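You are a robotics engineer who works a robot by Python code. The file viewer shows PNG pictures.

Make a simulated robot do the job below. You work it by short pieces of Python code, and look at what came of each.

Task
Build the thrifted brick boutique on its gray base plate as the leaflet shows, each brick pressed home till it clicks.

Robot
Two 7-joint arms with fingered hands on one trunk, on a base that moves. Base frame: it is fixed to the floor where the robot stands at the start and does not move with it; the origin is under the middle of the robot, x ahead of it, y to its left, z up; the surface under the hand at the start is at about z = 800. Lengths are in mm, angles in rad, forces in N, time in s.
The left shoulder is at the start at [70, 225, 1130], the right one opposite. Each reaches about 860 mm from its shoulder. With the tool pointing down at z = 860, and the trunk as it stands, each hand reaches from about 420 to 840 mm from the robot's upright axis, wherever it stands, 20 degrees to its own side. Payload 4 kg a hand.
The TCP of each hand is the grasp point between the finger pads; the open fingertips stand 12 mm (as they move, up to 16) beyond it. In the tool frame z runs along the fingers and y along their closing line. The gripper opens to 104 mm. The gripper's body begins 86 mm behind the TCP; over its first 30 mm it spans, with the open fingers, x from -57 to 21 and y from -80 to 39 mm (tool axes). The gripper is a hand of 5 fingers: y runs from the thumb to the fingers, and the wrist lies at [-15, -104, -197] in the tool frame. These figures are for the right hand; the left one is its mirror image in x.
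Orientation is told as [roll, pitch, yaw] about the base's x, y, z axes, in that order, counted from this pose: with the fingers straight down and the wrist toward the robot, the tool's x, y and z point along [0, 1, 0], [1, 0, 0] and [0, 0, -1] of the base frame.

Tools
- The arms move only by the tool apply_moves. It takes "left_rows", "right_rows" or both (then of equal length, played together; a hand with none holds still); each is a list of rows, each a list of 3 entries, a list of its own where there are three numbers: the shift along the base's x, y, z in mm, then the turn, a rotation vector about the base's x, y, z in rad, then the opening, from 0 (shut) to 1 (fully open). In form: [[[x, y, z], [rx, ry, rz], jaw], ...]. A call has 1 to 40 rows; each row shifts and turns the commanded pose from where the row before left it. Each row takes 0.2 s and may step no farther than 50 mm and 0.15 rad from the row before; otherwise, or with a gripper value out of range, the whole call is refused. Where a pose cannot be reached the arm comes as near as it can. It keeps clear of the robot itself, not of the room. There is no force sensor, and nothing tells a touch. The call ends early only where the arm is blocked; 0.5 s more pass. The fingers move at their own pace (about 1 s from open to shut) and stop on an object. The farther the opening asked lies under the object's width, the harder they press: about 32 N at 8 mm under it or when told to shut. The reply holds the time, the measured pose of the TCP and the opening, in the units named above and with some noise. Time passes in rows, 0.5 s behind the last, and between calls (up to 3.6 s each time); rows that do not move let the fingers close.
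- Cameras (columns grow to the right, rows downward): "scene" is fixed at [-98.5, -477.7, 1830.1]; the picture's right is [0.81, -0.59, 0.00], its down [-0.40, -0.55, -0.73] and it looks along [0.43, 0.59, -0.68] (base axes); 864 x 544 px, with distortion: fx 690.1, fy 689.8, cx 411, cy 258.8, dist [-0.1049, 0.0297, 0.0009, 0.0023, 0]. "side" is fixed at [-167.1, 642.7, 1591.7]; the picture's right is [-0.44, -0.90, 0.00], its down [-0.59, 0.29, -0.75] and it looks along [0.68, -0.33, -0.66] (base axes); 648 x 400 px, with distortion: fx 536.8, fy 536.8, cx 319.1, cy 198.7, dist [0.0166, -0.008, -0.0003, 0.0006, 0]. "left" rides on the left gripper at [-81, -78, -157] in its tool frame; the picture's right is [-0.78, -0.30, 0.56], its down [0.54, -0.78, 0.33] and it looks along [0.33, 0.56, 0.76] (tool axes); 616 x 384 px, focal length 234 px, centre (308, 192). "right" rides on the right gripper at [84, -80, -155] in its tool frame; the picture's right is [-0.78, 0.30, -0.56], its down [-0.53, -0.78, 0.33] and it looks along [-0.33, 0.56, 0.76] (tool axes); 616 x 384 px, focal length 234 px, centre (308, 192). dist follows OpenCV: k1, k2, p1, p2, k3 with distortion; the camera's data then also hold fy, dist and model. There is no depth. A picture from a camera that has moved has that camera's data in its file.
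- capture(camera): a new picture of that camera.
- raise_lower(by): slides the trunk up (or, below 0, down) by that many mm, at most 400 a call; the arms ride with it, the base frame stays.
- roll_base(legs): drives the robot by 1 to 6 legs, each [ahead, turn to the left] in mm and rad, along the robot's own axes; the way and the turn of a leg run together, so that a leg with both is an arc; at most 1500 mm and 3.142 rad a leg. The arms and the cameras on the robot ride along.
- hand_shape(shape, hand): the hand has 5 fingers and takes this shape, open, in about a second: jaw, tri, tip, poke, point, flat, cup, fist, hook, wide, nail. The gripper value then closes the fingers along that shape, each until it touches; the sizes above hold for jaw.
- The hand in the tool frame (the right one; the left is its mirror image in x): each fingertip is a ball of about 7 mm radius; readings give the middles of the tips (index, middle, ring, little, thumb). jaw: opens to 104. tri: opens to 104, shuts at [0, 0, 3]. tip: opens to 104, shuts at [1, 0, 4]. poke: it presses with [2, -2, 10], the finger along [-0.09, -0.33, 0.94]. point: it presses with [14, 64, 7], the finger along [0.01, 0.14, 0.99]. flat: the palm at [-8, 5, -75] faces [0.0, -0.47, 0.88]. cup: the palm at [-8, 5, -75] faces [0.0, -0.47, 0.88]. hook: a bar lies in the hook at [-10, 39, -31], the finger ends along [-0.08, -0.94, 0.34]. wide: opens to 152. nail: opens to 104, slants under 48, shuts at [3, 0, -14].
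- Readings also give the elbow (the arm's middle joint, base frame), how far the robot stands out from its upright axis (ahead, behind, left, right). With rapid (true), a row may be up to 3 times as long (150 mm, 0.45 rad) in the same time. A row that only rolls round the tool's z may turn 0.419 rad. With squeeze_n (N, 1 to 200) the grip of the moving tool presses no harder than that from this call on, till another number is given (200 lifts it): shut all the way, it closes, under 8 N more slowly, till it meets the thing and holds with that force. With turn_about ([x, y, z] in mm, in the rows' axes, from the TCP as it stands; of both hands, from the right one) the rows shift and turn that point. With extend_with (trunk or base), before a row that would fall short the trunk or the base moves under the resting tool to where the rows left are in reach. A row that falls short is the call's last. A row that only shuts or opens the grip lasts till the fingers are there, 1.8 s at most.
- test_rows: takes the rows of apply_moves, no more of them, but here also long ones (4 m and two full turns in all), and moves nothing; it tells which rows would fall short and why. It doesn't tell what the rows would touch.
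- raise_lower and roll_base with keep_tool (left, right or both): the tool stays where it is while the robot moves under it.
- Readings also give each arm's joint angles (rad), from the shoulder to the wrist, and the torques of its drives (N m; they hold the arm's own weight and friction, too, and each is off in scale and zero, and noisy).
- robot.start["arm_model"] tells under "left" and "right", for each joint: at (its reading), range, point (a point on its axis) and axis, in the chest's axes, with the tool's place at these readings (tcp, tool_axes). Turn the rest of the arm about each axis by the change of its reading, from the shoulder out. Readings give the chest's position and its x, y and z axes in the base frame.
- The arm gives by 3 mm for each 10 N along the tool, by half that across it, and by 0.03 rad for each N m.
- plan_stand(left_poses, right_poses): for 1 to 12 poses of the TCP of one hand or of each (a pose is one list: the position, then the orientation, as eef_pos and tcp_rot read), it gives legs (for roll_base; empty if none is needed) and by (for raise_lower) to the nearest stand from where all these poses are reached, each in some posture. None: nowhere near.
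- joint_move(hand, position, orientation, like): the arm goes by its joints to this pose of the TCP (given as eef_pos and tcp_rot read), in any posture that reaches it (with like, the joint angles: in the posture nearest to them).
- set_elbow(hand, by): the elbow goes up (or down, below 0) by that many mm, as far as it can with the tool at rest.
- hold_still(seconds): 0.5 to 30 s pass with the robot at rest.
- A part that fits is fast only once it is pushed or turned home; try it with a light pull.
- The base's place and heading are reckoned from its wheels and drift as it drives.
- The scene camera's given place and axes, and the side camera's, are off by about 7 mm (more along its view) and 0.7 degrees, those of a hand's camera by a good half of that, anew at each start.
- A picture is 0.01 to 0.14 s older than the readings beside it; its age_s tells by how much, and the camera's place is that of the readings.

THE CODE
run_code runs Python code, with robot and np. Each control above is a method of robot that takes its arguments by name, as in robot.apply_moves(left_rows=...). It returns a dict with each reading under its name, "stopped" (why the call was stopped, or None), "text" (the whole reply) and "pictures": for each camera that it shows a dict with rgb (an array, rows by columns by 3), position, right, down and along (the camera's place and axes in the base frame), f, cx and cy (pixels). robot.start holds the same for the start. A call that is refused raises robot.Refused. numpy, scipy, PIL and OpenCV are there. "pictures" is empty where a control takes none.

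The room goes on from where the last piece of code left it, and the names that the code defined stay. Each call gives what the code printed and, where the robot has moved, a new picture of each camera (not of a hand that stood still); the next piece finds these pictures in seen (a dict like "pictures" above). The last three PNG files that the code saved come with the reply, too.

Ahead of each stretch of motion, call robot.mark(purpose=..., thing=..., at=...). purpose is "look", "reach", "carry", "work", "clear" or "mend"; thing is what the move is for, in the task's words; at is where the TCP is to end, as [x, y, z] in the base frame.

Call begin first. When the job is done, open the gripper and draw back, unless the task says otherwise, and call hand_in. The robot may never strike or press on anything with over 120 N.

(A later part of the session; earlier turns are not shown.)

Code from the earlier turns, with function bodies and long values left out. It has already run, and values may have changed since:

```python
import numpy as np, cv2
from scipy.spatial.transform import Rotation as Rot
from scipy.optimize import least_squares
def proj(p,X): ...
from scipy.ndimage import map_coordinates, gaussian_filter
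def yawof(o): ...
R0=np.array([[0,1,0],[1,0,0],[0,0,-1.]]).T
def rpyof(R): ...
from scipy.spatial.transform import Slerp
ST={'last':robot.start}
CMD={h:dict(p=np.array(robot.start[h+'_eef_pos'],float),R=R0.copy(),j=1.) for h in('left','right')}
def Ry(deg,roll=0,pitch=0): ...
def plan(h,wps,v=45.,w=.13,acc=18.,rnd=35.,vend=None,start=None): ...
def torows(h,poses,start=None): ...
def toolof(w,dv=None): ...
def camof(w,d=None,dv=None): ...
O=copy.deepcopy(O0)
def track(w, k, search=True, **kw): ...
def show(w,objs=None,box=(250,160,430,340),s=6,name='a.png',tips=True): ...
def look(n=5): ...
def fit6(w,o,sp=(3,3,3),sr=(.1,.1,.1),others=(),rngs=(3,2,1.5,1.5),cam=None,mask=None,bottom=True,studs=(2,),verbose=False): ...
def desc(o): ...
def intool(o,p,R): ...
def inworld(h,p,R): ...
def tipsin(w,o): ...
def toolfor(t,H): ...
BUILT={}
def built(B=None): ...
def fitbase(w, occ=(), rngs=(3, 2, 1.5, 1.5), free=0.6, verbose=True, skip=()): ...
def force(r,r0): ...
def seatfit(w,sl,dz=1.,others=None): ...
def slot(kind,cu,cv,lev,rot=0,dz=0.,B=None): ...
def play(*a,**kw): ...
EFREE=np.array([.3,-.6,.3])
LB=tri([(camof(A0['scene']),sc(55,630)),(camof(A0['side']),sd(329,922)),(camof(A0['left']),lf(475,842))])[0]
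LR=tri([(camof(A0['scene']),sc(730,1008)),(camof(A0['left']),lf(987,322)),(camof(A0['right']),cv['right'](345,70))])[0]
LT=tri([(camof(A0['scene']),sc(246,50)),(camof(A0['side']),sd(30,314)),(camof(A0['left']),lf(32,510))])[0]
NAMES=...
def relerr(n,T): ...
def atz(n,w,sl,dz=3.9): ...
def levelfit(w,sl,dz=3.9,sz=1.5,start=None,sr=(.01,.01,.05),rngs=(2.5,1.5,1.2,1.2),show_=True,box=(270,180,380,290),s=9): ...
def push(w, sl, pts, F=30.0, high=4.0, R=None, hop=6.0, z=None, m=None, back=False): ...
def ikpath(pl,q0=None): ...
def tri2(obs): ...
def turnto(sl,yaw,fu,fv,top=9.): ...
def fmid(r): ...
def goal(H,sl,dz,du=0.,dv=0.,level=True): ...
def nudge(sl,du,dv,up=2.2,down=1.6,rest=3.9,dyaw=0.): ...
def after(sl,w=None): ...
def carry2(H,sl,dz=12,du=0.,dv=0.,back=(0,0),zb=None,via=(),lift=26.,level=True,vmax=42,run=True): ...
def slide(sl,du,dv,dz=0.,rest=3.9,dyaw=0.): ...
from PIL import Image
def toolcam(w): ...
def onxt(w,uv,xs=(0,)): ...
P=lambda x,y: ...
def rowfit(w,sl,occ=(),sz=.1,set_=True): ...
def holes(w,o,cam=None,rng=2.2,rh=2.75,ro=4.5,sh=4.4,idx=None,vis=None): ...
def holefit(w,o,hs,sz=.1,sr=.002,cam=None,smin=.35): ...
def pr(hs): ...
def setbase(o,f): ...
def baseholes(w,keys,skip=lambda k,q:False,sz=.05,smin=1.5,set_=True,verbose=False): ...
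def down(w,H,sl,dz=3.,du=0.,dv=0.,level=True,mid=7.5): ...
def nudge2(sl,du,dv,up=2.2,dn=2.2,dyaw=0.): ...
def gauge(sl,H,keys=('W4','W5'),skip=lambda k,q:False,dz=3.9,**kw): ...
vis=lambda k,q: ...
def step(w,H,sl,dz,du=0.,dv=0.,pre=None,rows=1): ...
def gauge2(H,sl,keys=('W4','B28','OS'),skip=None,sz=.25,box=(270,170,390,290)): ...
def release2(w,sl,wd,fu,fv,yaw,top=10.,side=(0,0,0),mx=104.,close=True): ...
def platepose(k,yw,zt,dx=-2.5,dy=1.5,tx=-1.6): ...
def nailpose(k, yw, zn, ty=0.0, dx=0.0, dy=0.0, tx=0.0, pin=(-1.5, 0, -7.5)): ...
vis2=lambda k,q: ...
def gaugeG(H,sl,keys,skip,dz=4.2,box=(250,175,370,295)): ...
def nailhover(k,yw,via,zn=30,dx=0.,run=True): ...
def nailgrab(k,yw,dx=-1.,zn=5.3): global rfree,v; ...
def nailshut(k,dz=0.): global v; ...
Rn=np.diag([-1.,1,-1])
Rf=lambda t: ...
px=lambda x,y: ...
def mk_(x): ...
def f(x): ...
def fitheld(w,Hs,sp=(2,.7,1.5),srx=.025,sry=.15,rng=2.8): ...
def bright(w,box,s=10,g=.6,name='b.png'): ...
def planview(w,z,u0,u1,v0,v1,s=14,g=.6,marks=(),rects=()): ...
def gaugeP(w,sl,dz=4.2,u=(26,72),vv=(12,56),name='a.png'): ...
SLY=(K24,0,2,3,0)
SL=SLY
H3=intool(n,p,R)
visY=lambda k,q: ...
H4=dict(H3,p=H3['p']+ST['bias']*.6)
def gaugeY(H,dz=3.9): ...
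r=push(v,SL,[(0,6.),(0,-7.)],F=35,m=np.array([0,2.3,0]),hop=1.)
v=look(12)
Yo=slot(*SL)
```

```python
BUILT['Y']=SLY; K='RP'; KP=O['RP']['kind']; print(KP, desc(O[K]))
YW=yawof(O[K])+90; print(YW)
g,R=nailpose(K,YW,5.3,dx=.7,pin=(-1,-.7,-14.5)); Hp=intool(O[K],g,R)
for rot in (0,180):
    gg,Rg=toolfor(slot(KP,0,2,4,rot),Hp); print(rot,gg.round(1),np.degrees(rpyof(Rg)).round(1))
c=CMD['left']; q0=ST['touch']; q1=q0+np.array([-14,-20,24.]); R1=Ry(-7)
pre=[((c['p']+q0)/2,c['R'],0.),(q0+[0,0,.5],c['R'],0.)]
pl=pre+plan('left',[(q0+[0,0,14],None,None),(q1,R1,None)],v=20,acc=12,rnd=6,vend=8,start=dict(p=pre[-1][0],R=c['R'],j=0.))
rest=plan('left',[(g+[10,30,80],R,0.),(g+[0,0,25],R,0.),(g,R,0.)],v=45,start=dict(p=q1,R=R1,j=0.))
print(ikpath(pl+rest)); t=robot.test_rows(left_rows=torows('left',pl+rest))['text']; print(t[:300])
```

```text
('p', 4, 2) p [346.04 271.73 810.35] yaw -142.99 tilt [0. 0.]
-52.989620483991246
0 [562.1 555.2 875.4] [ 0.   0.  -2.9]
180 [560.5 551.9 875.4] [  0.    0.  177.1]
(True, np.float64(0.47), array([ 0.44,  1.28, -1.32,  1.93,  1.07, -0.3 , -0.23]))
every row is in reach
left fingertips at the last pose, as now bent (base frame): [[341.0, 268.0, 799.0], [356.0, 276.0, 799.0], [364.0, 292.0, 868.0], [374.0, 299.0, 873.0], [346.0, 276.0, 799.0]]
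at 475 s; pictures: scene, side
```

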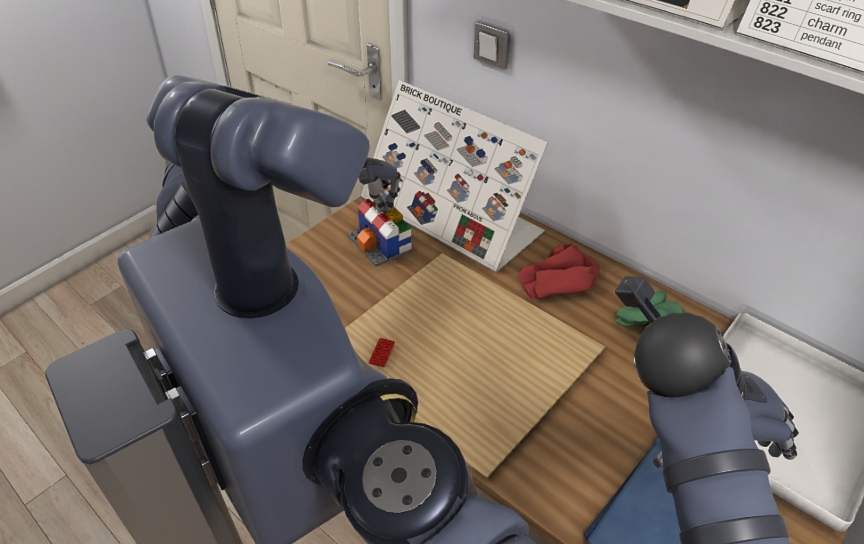

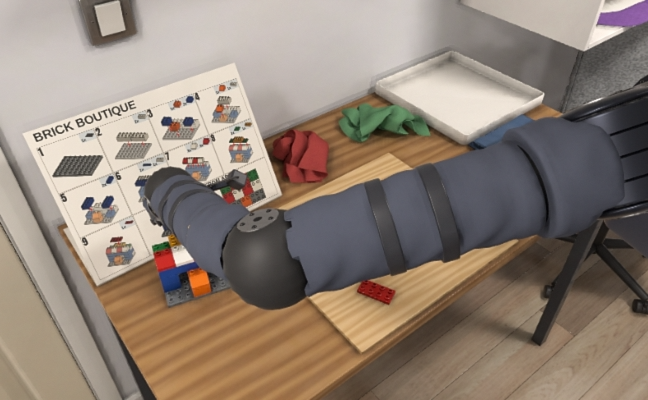

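```python
robot.mark(purpose='reach',thing=NAMES[K],at=[float(a) for a in g])
r=play(pl)
r=robot.hand_shape(shape='nail',hand='left'); ST['last']=r; CMD['left']['j']=1.; print(r['left_fingertips'],r['left_eef_pos'])
v=look(12); fitbase(v,[],free=2.5); fitbase(v,[],free=1.5)
for k_ in ['Y','G1','G2','RS1','WS1','WS2','RS2']:
    print(k_); seatfit(v,BUILT[k_],others=[slot(*BUILT[a]) for a in BUILT if a!=k_])
show(v,built(),box=(240,170,400,330),s=6,tips=False); bright(v,(240,170,400,330),6,.8)
```

```text
t 476.3 stop None | pos [538.8 536.  923.2] err [0.1  1.65 0.41] fk err [-0.12 -1.33  0.98] rot err [ 0.002 -0.002  0.009] w 0.0 chest [0.1, -0.3, 1292.3]
   q [0.768, 1.321, -1.1, 1.346, 1.587, -0.586, -0.199] tips [[-9.2, 2.4, 4.1], [9.1, 3.6, 2.7], [25.2, -4.6, -66.4], [36.7, -4.7, -71.7], [1.1, -3.9, 1.9]]
[[-2.7, 55.8, 4.0], [9.0, -6.2, -44.1], [25.4, -6.5, -60.1], [37.4, -6.9, -63.9], [-0.5, -53.5, 2.4]] [538.9, 536.2, 922.9]
base moved [1.   0.66] 0.06 dv [-0.04  -0.026  0.182  0.001 -0.002  0.   ] mads {'base': (154, 0.21), 'W1': (13, 0.25), 'O22': (29, 0.59), 'B22a': (28, 0.18), 'OS': (70, 0.16), 'B24b': (45, 0.59), 'W4': (16, 0.36), 'B28': (53, 0.17), 'RS1': (94, 0.29), 'WS1': (47, 0.09), 'WS2': (100, 0.27), 'G2': (84, 0.19), 'Y': (133, 0.1)}
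base moved [0.04 0.03] -0.0 dv [-0.004 -0.003  0.186  0.001 -0.002  0.   ] mads {'base': (154, 0.21), 'W1': (13, 0.25), 'O22': (29, 0.59), 'B22a': (28, 0.18), 'OS': (70, 0.16), 'B24b': (45, 0.59), 'W4': (16, 0.36), 'B28': (53, 0.17), 'RS1': (94, 0.29), 'WS1': (47, 0.09), 'WS2': (100, 0.27), 'G2': (84, 0.19), 'Y': (133, 0.1)}
Y
   seat dz 0.06 tilt [0.5 0. ] mad 0.09 | level: dz -0.13 mad 0.08 n 155
G1
Traceback (most recent call last):
  File "code275", line 6, in <module>
    print(k_); seatfit(v,BUILT[k_],others=[slot(*BUILT[a]) for a in BUILT if a!=k_])
               ~~~~~~~^^^^^^^^^^^^^^^^^^^^^^^^^^^^^^^^^^^^^^^^^^^^^^^^^^^^^^^^^^^^^^
  File "code50", line 4, in seatfit
    n=fit6(w,o,sp=(.05,.05,3),sr=(.05,.05,.002),others=built() if others is None else others,rngs=(2,1.5,1.5)); e=(n['p']-slot(*sl)['p'])[2]
ValueError: need at least one array to concatenate
at 478 s; pictures: scene, right, left, side
```

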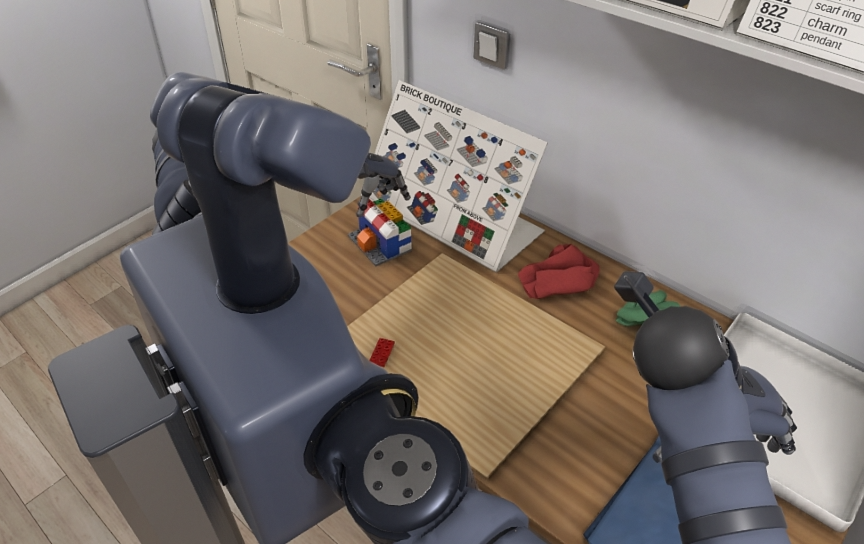

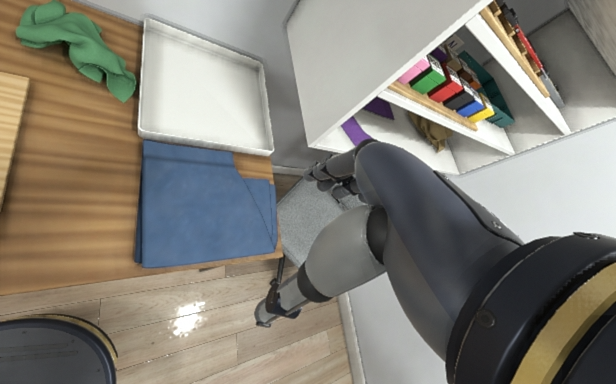

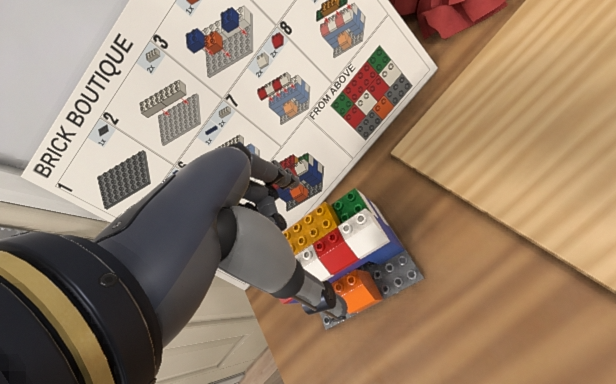

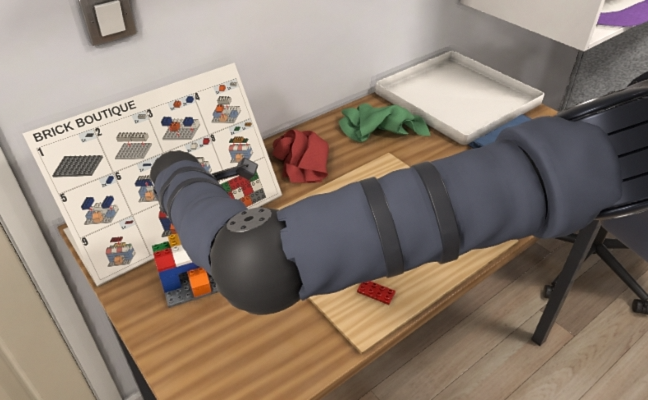

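```python
def leafview(w,s=4):
    cam=camof(w); ex=(LR-LB)/np.linalg.norm(LR-LB); ey=(LT-LB); ey-=ex*(ey@ex); H_=np.linalg.norm(ey); ey/=H_; W_=np.linalg.norm(LR-LB)
    xs=np.arange(W_*.55,W_+5,1/6); ys=np.arange(H_*.62,-5,-1/6); XX,YY=np.meshgrid(xs,ys); Pw=LB+XX.ravel()[:,None]*ex+YY.ravel()[:,None]*ey; uv=proj(cam,Pw)
    im=np.stack([map_coordinates(w['rgb'][...,c].astype(float),[uv[:,1],uv[:,0]],order=3,mode='nearest').reshape(XX.shape) for c in range(3)],-1)
    return np.clip(im,0,255).astype(np.uint8)
Image.fromarray(leafview(v)).save('a.png')
```

```text
at 478 s; pictures: a.png
```

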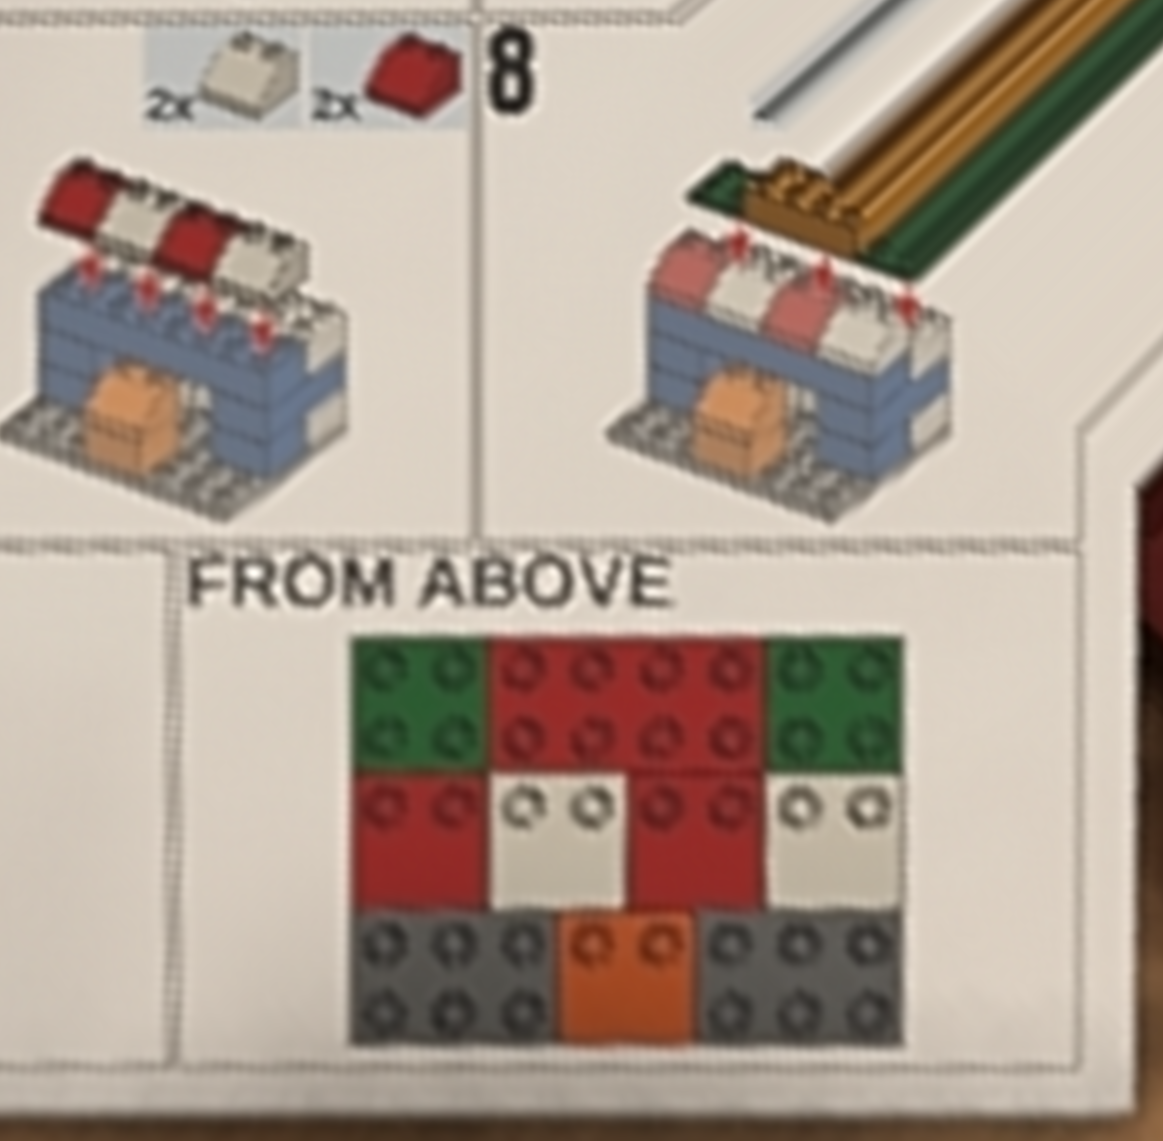

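```python
c=CMD['left']; d=(g-c['p'])*[1,1,0]; d/=np.linalg.norm(d)
via=[(c['p']+d*95+[0,0,-8],Ry(-22),60/104)]
g,R=nailpose(K,YW,30,0.,dx=.7,pin=(-1.2,-.7,-14.7)); h_=g-EFREE
pl=plan('left',via+[(h_-d*25+[0,0,18],R,42/104),(h_,None,None)],v=45,acc=13,rnd=22,vend=5)
for a in pl: print(a[0].round(0),np.degrees(rpyof(a[1])).round(0),round(a[2]*104))
t=robot.test_rows(left_rows=torows('left',pl))['text']; print(t[:60]); assert 'every row' in t
r=play(pl,squeeze_n=20); rfree=r
v=look(10); track(v,K); print(desc(O[K])); pr(holes(v,O[K],rng=2.5)); print(tipsin(v,O[K])); show(v,[O[K]],box=(240,160,400,320),s=6)
```

```text
[534. 528. 922.] [ 0.  0. -8.] 100
[522. 511. 920.] [  0.   0. -11.] 91
[503. 485. 918.] [  0.   0. -17.] 76
[479. 453. 912.] [  0.   0. -23.] 59
[456. 421. 899.] [  0.   0. -29.] 56
[433. 390. 885.] [  0.   0. -35.] 53
[410. 358. 872.] [  0.   0. -41.] 49
[387. 327. 858.] [  0.   0. -47.] 46
[369. 302. 847.] [  0.   0. -51.] 43
[357. 285. 836.] [  0.   0. -53.] 42
[350. 276. 828.] [  0.   0. -53.] 42
[348. 273. 825.] [  0.   0. -53.] 42
every row is in reach
left fingertips at the last pose, as n
t 482.5 stop None | pos [347.9 273.  826.2] err [0.22 0.09 0.85] fk err [-0.93 -0.55  0.82] rot err [-0.001 -0.001  0.014] w 42.2 chest [-0.6, -1.0, 1290.5]
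   q [0.487, 1.337, -1.328, 2.012, 1.051, -0.328, -0.166] tips [[-0.5, 27.8, -13.2], [8.9, -4.9, -46.7], [25.1, -6.7, -55.4], [36.1, -7.9, -61.0], [-1.2, -28.6, -14.6]]
n 185 mad 0.137
RP moved [0.54 0.52] -0.08 now [346.59 272.25 810.35] -143.07 dv [ 0.     0.    -0.435 -0.     0.    -0.   ]
  mads {'RP': 0.14}
p [346.59 272.25 810.35] yaw -143.07 tilt [0. 0.]
[((-3, -1), [-0.4, 0.1], np.float64(2.25)), ((-3, 1), [-0.2, -0.0], np.float64(2.49)), ((-1, -1), [-0.2, 0.1], np.float64(2.34)), ((-1, 1), [-0.1, -0.0], np.float64(2.37)), ((1, -1), [-0.0, 0.2], np.float64(2.3)), ((1, 1), [-0.1, 0.1], np.float64(2.51)), ((3, -1), [0.1, 0.1], np.float64(2.41)), ((3, 1), [0.2, 0.2], np.float64(2.64))]
[[-0.4, 28.1, 28.9], [-9.4, -4.7, 62.4], [1.1, -28.3, 30.3]]
at 482 s; pictures: scene, left, side, a.png
```

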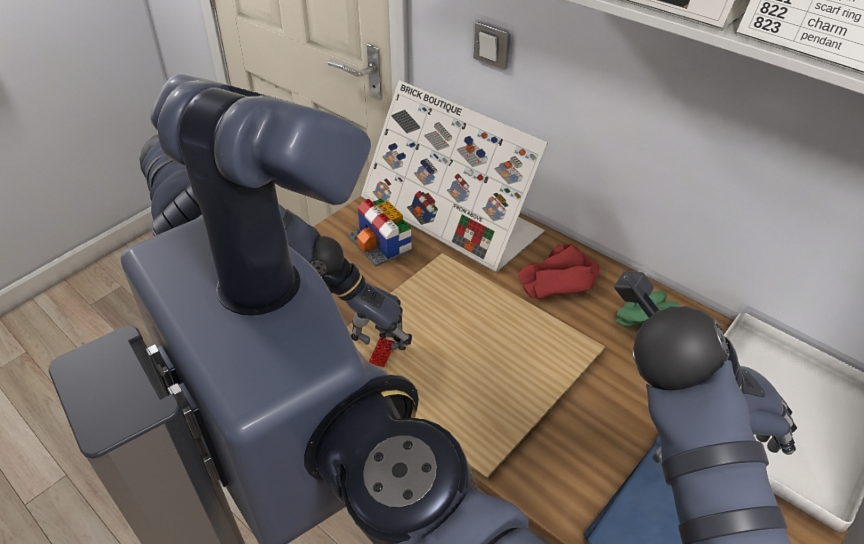

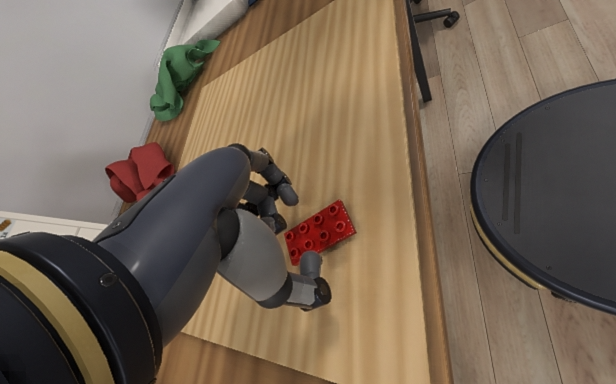

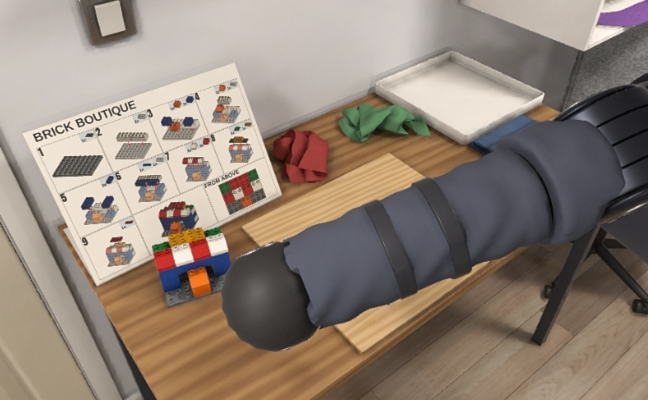

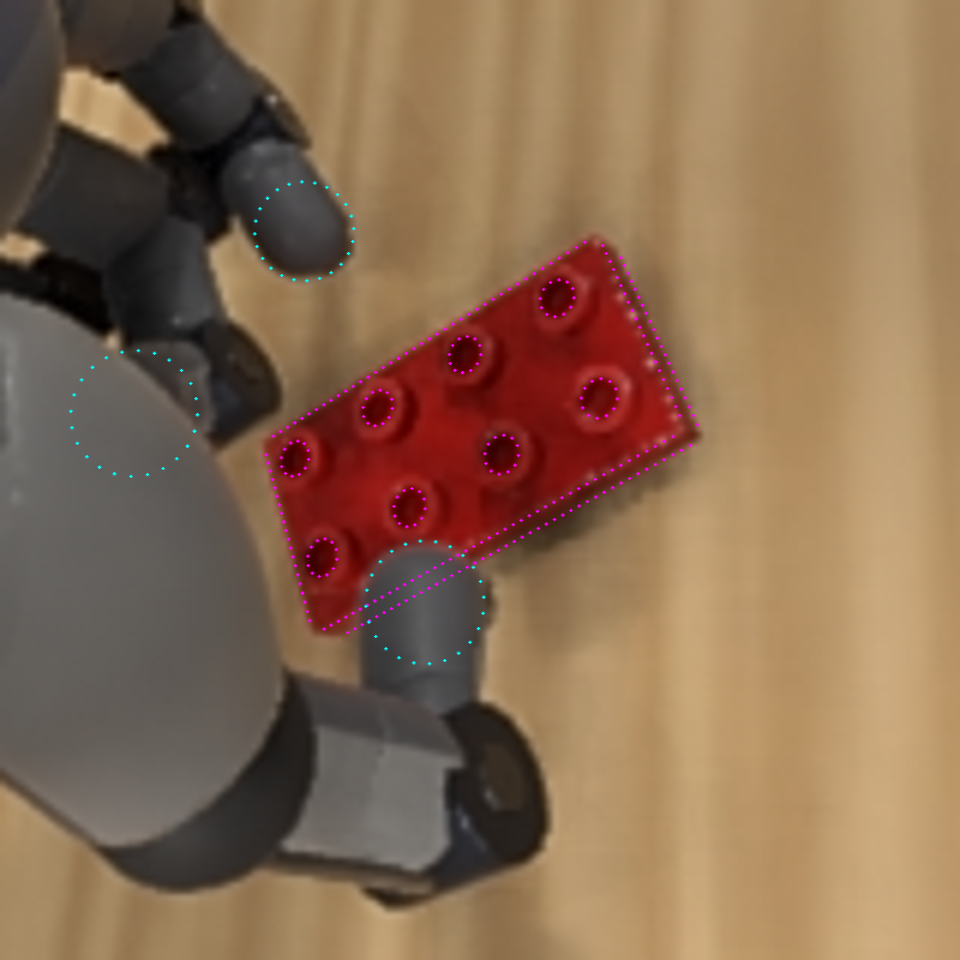

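```python
YW=yawof(O[K])+90-0.5
F_,tp=nailgrab(K,YW,dx=0.6,zn=5.0); print(desc(O[K])); show(v,[O[K]],box=(240,160,400,320),s=6)
```

```text
t 483.7 stop None | pos [349.  271.2 802.1] err [ 0.4  -1.78  1.67] fk err [-1.6  -2.43  2.28] rot err [-0.003  0.     0.009] w 42.2 chest [-0.9, -1.2, 1290.6]
   q [0.478, 1.285, -1.353, 1.941, 1.077, -0.297, -0.229] tips [[-0.5, 27.8, -13.2], [8.9, -4.9, -46.7], [25.1, -6.7, -55.4], [36.1, -7.9, -61.0], [-2.0, -28.8, -14.6]]
[ 0.2 -0.6  0.5]
n 151 mad 0.212
RP moved [-0.25 -0.38] -0.33 now [346.34 271.88 810.35] -143.4 dv [ 0.    0.   -0.24  0.    0.   -0.  ]
  mads {'RP': 0.21}
[[-0.2, 29.4, 5.4], [-9.5, -3.4, 38.8], [1.5, -27.2, 6.7]]
p [346.34 271.88 810.35] yaw -143.40 tilt [0. 0.]
at 484 s; pictures: scene, left, side, a.png
```

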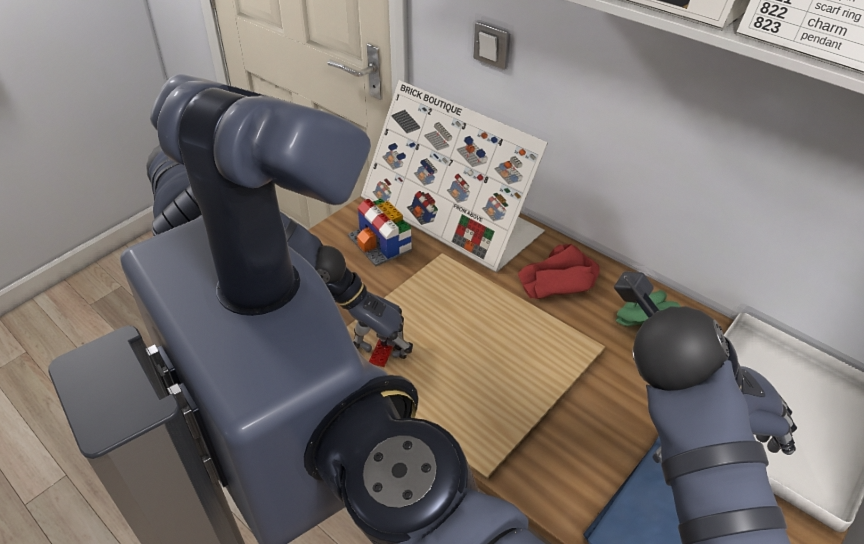

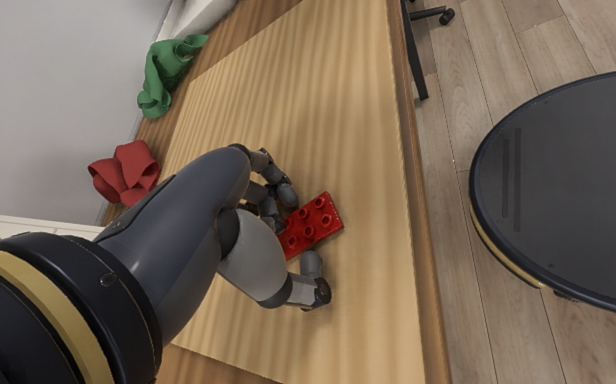

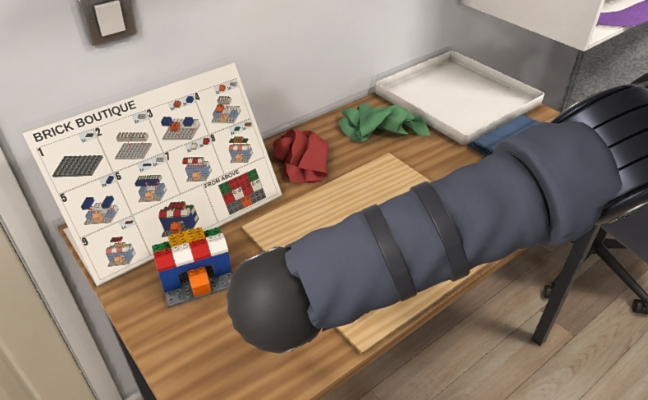

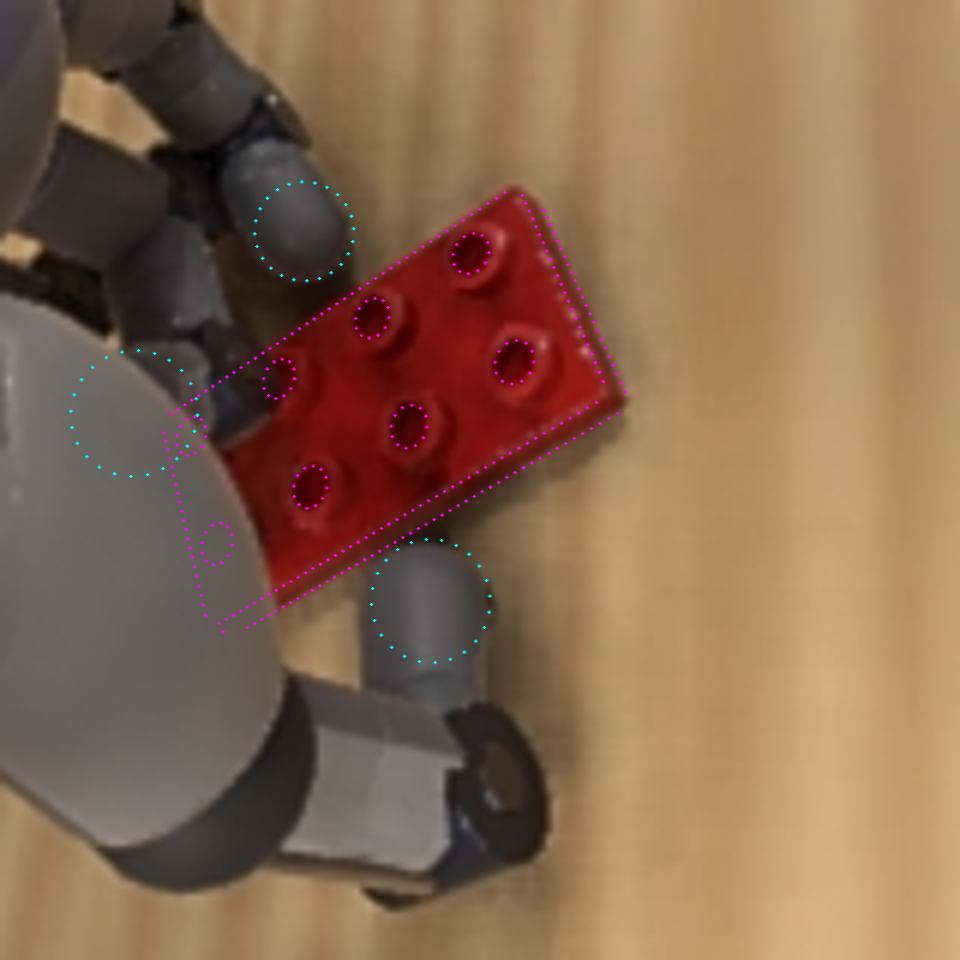

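```python
c=CMD['left']; q=c['p']+[0,0,-0.9]
r=play([(q,c['R'],0.)]*4,squeeze_n=5); print(force(r,rfree).round(1))
w=look(10); w['dv']=v['dv'].copy(); v=w; track(v,K); print(desc(O[K]),tipsin(v,O[K])); pr(holes(v,O[K],rng=3))
show(v,[O[K]],box=(245,170,385,310),s=7); HT=intool(O[K],*toolof(v)); print(HT)
```

```text
t 485.0 stop None | pos [349.3 273.5 801.8] err [0.7  0.52 2.27] fk err [ 0.28 -0.18  2.86] rot err [-0.001  0.002  0.009] w 28.4 chest [0.1, -0.5, 1290.8]
   q [0.48, 1.285, -1.354, 1.937, 1.082, -0.297, -0.234] tips [[-1.9, 19.5, -14.7], [9.5, -3.6, -48.8], [24.8, -6.1, -56.8], [35.8, -7.7, -63.1], [-1.7, -23.5, -14.4]]
[0.9 0.1 0.9]
n 130 mad 0.23
RP moved [-0.25  2.57] -0.71 now [346.09 274.44 810.35] -144.12 dv [ 0.     0.     0.138  0.     0.    -0.   ]
  mads {'RP': 0.23}
p [346.09 274.44 810.35] yaw -144.12 tilt [0. 0.] [[0.2, 22.5, 6.2], [-10.8, -0.8, 40.3], [0.9, -20.5, 5.9]]
[((-3, -1), [2.0, 2.2], np.float64(0.16)), ((-3, 1), [3.0, -0.0], np.float64(0.34)), ((-1, -1), [-0.1, -0.0], np.float64(1.91)), ((-1, 1), [0.2, -0.1], np.float64(1.33)), ((1, -1), [0.1, 0.2], np.float64(2.47)), ((1, 1), [-0.0, 0.1], np.float64(2.42)), ((3, -1), [-0.0, -0.0], np.float64(2.63)), ((3, 1), [-0.0, 0.1], np.float64(2.83))]
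{'kind': ('p', 4, 2), 'p': array([-1.213, -2.946, -8.496]), 'R': array([[-1.   , -0.019, -0.002],
       [-0.019,  1.   , -0.001],
       [ 0.002, -0.001, -1.   ]])}
at 485 s; pictures: scene, left, side, a.png
```

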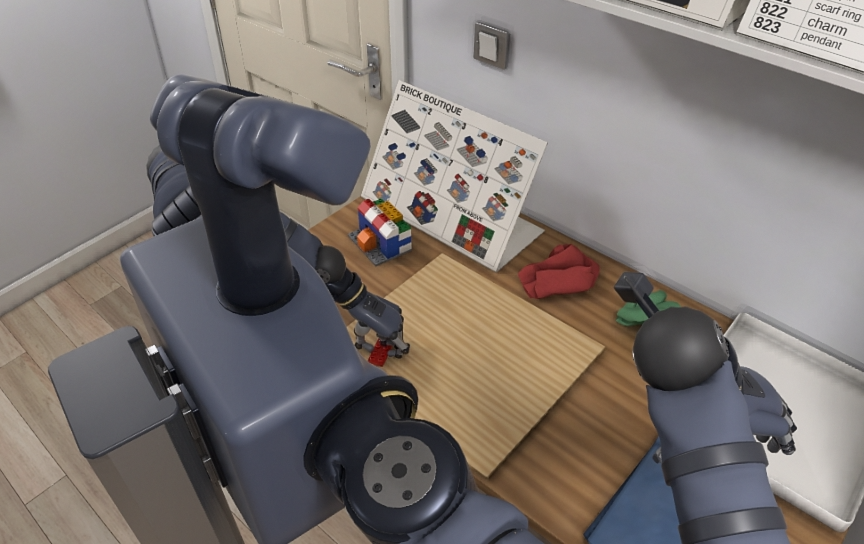

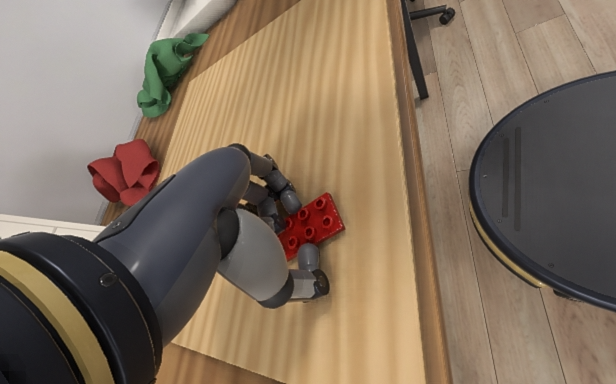

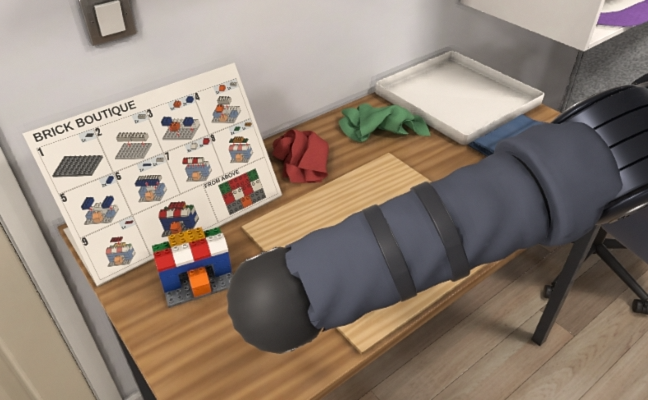

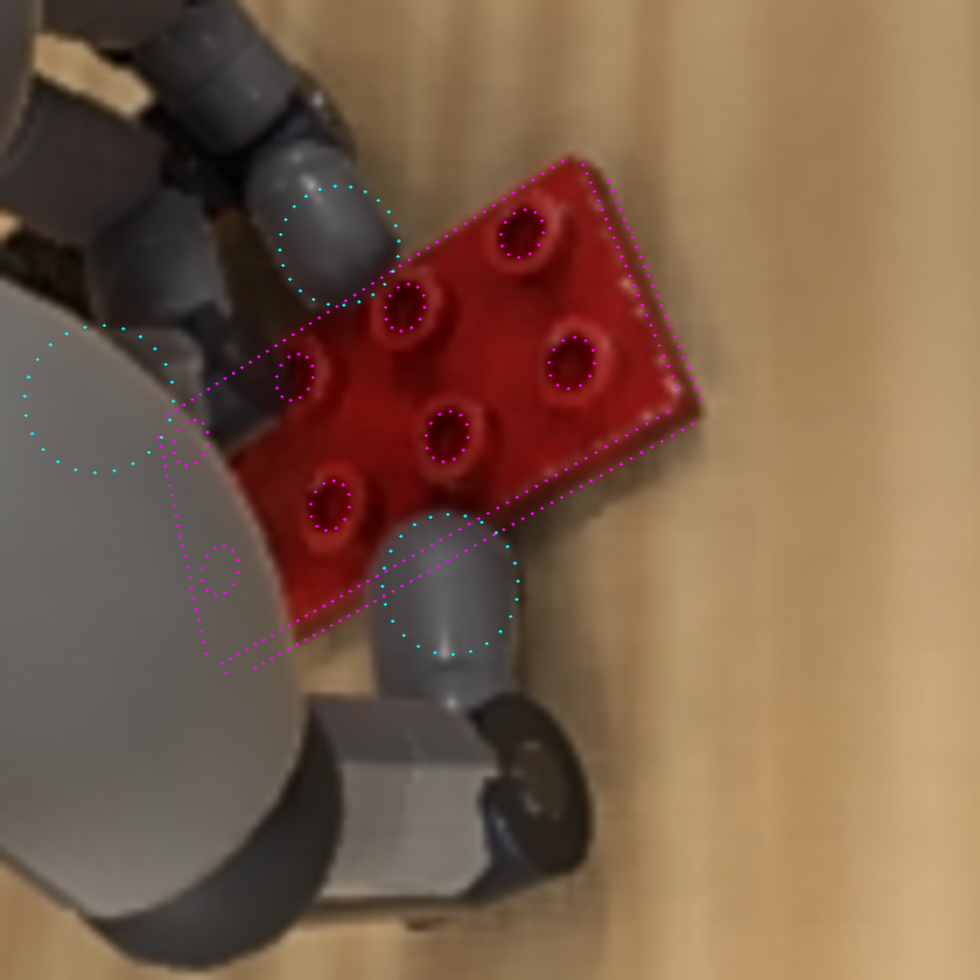

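```python
SLR=(KP,0,2,4,0); SL=SLR
c=CMD['left']; p0=c['p'].copy(); R_=c['R'].copy()
robot.mark(purpose='carry',thing=NAMES[K],at=[float(a) for a in slot(*SL)['p']+[0,0,-4]])
r=play([(p0+[0,0,5],R_,0.),(p0+[0,0,13],R_,0.)],squeeze_n=5); O[K]['on']='hand'
def fitR(w,Hs,idx=(2,3,4,5,6,7),sp=(1.5,1.,1.5),srx=.03,sry=.15,rng=2.8,smin=1.):
    for it in range(2):
        p,R=toolof(w); cam=camof(w); oh=inworld(Hs,p,R) if it==0 else n
        hs=[q for q in holes(w,oh,rng=rng,idx=idx) if q['sc']>smin and not q['edge']]; Pl=np.array([q['P'] for q in hs]); uvh=np.array([q['uv'] for q in hs])
        def mk_(x): return inworld(dict(Hs,p=Hs['p']+x[:3],R=Rot.from_rotvec(x[3:]).as_matrix()@Hs['R']),p,R)
        def f(x): n=mk_(x); return np.r_[(proj(cam,Pl@n['R'].T+n['p'])-uvh).ravel()/.2,x[3]/srx,x[4]/sry,x[:3]/np.array(sp)]
        s=least_squares(f,np.zeros(6),loss='soft_l1'); n=mk_(s.x)
    h=intool(n,p,R); print('holes',len(hs),'cost',round(2*s.cost,1),h['p'].round(2),np.degrees(Rot.from_matrix(h['R']@Rn.T).as_rotvec()).round(1)); return n
w=look(10); p,R=toolof(w); n=fitR(w,HT)
n=fit6(w,n,sp=(1,1,1),sr=(.03,.03,.03),rngs=(2,1.5,1.2)); H1=intool(n,p,R); print(H1['p'],np.degrees(Rot.from_matrix(H1['R']@Rn.T).as_rotvec()).round(1), desc(n)); pr(holes(w,n,rng=2))
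show(w,[n],box=(245,170,385,310),s=7)
```

```text
t 485.9 stop None | pos [348.4 273.5 811.7] err [-0.2   0.52 -0.83] fk err [ 0.81 -0.86  2.06] rot err [0.    0.003 0.008] w 26.1 chest [0.6, -0.6, 1290.8]
   q [0.489, 1.309, -1.344, 1.972, 1.086, -0.314, -0.222] tips [[-3.1, 20.0, -13.4], [8.6, -4.3, -56.7], [24.5, -6.1, -63.7], [35.8, -6.1, -68.1], [-1.7, -23.5, -14.4]]
holes 6 cost 2.0 [-1.57 -2.74 -7.64] [1.3 4.7 0. ]
[-1.228 -2.513 -7.343] [0.6 5.1 0.1] p [345.57 273.81 820.49] yaw -143.21 tilt [-0.66  4.97] sd [0.2  0.32 0.49 0.5  0.66 0.37] mad 0.23 n 162
[((-3, -1), [1.4, 1.4], np.float64(0.12)), ((-3, 1), [1.9, 0.6], np.float64(0.17)), ((-1, -1), [0.1, -0.0], np.float64(1.98)), ((-1, 1), [0.1, -0.0], np.float64(1.89)), ((1, -1), [-0.0, 0.1], np.float64(2.58)), ((1, 1), [0.2, -0.0], np.float64(2.66)), ((3, -1), [-0.0, 0.2], np.float64(2.87)), ((3, 1), [0.1, 0.2], np.float64(2.62))]
at 486 s; pictures: scene, left, side, a.png
```

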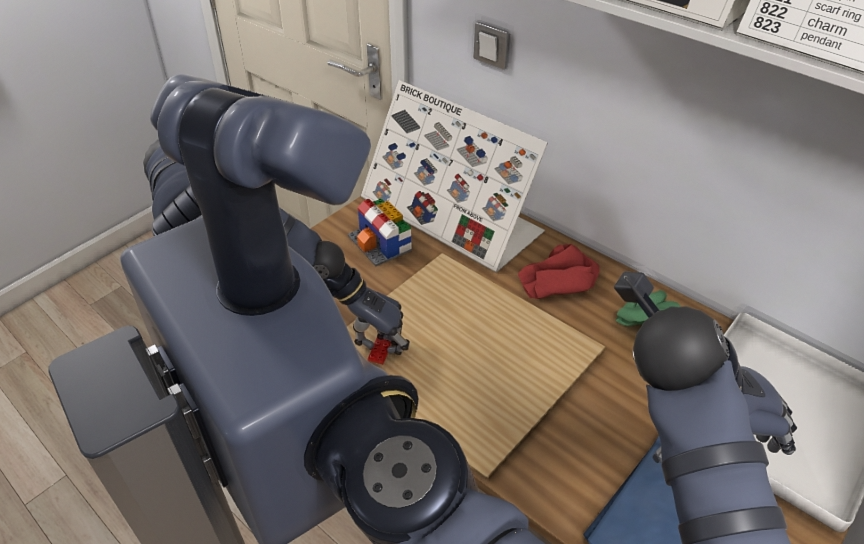

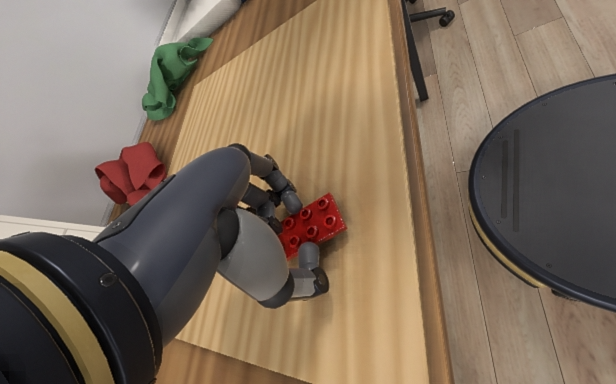

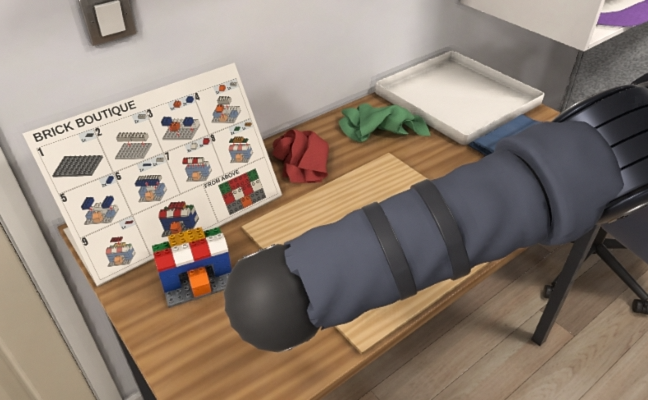

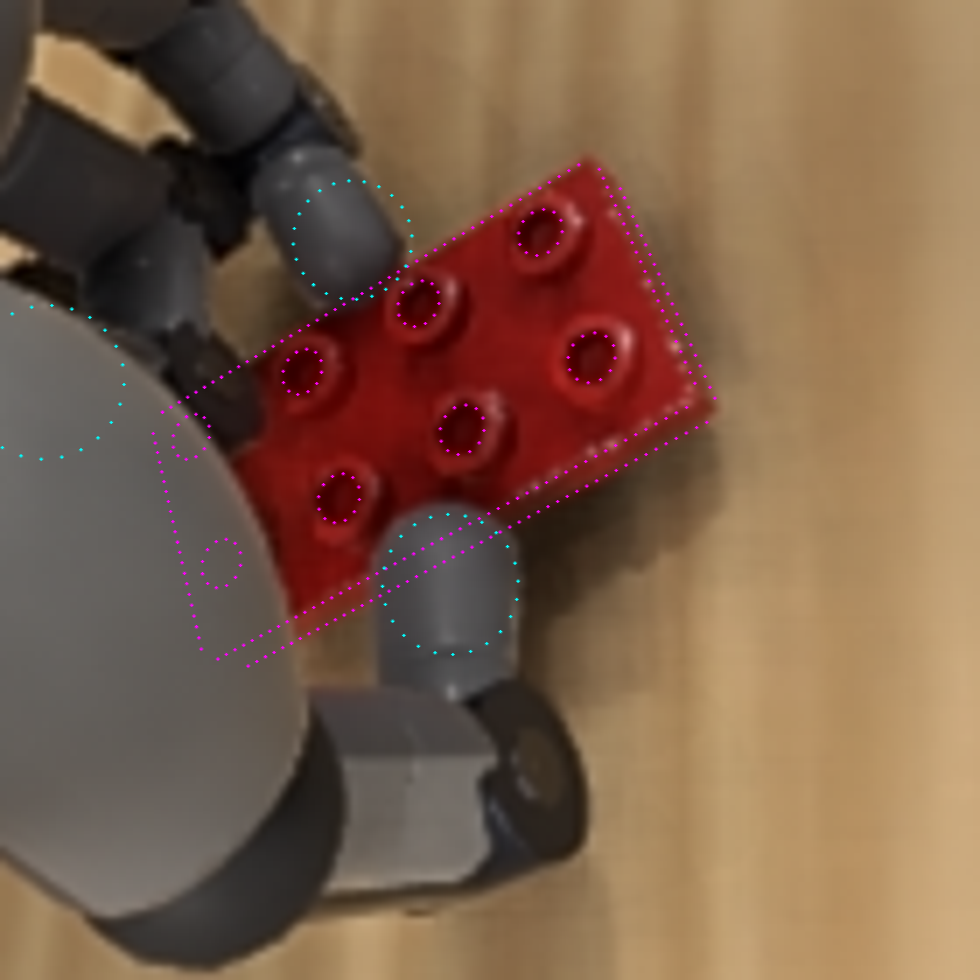

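```python
H2=dict(H1,R=Rot.from_rotvec(np.radians([0.3,8.,0.5])).as_matrix()@Rn)
c=CMD['left']; g,Rg=goal(H2,SL,16,0,0,level=False); print(g,np.degrees(rpyof(Rg)))
sl_=Slerp([0,1],Rot.from_matrix([c['R']@R0.T,Rg@R0.T])); Rf=lambda t:sl_(t).as_matrix()@R0
d=(g-c['p'])*[1,1,0]; d/=np.linalg.norm(d)
pl=plan('left',[(c['p']+[0,0,18],None,None),(np.r_[(c['p']+d*45)[:2],858],Rf(.15),None),(np.r_[(g-d*140)[:2],908],Rf(.85),None),(np.r_[(g-d*6)[:2],907],Rg,None),(g+[0,0,5],None,None),(g,None,None)],v=38,acc=9,rnd=14,vend=4)
t=robot.test_rows(left_rows=torows('left',pl[:40]))['text']; print(len(pl),ikpath(pl),t[:22]); assert 'every row' in t
r=play(pl,squeeze_n=5); rfree=r
v=look(12); n=fitR(v,H2); fitbase(v,[n],free=3); fitbase(v,[n],free=1.5); n=fitR(v,H2); p,R=toolof(v)
n=fit6(v,n,sp=(1,1,1),sr=(.03,.03,.03),others=built(),rngs=(2,1.5,1.2)); H3=intool(n,p,R); print(H3['p'],np.degrees(Rot.from_matrix(H3['R']@Rn.T).as_rotvec()).round(1), desc(n)); relerr(n,slot(*SL)); pr(holes(v,n,rng=2))
show(v,[n,O['base']]+built(),box=(250,160,430,330),s=6,tips=False)
```

```text
[564.617 554.962 892.845] [-8.001 -0.264 -2.359]
16 (True, np.float64(0.5), array([ 0.79,  1.16, -1.08,  1.  ,  1.9 , -0.65, -0.48])) every row is in reach

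t 489.6 stop None | pos [562.7 554.2 893.4] err [-1.92 -0.76  0.56] fk err [ 0.42 -0.5   0.17] rot err [-0.002 -0.004  0.009] w 26.0 chest [1.0, -0.0, 1289.7]
   q [0.773, 1.166, -1.049, 1.016, 1.874, -0.651, -0.464] tips [[-3.1, 20.0, -13.4], [8.5, -2.4, -57.3], [25.3, -6.1, -63.7], [37.6, -5.5, -68.6], [-2.4, -21.5, -15.2]]
holes 6 cost 31.7 [-1.61 -2.65 -6.98] [1.2 5.4 1. ]
base moved [-0.06 -0.99] -0.1 dv [ 0.002  0.028  0.061  0.001 -0.001 -0.   ] mads {'base': (195, 0.15), 'O22': (36, 0.08), 'B22a': (16, 0.37), 'B22b': (17, 0.15), 'OS': (108, 0.15), 'B24b': (18, 0.72), 'B24a': (19, 0.47), 'W4': (12, 0.27), 'B28': (79, 0.17), 'RS2': (53, 0.88), 'RS1': (114, 0.47), 'WS1': (69, 0.59), 'WS2': (123, 0.24), 'G2': (93, 0.23), 'Y': (38, 0.24)}
base moved [ 0.01 -0.03] -0.01 dv [-0.001  0.003  0.066  0.001 -0.001 -0.   ] mads {'base': (195, 0.15), 'O22': (36, 0.07), 'B22a': (16, 0.37), 'B22b': (17, 0.16), 'OS': (108, 0.15), 'B24b': (18, 0.72), 'B24a': (19, 0.48), 'W4': (12, 0.27), 'B28': (79, 0.17), 'RS2': (53, 0.8), 'RS1': (114, 0.47), 'WS1': (69, 0.58), 'WS2': (123, 0.24), 'G2': (93, 0.23), 'Y': (38, 0.24)}
holes 6 cost 31.7 [-1.61 -2.65 -6.98] [1.2 5.4 1. ]
[-0.883 -2.231 -6.03 ] [1.5 6.1 0.5] p [561.59 554.43 899.39] yaw -92.47 tilt [-0.86 -1.97] sd [0.19 0.34 0.55 0.51 0.63 0.33] mad 0.18 n 161
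   off slot, plate axes (u,v,z) [-1.19 -0.78 14.82] turn [-0.85 -1.97  0.5 ]
[((-3, -1), [0.9, 0.7], np.float64(0.02)), ((-3, 1), [1.8, 0.8], np.float64(0.74)), ((-1, -1), [-0.1, -0.3], np.float64(2.15)), ((-1, 1), [0.6, 1.9], np.float64(1.63)), ((1, -1), [-0.0, 0.1], np.float64(1.99)), ((1, 1), [0.2, -0.0], np.float64(1.91)), ((3, -1), [0.2, -0.0], np.float64(1.9)), ((3, 1), [0.2, 0.1], np.float64(2.09))]
at 490 s; pictures: scene, left, side, a.png
```

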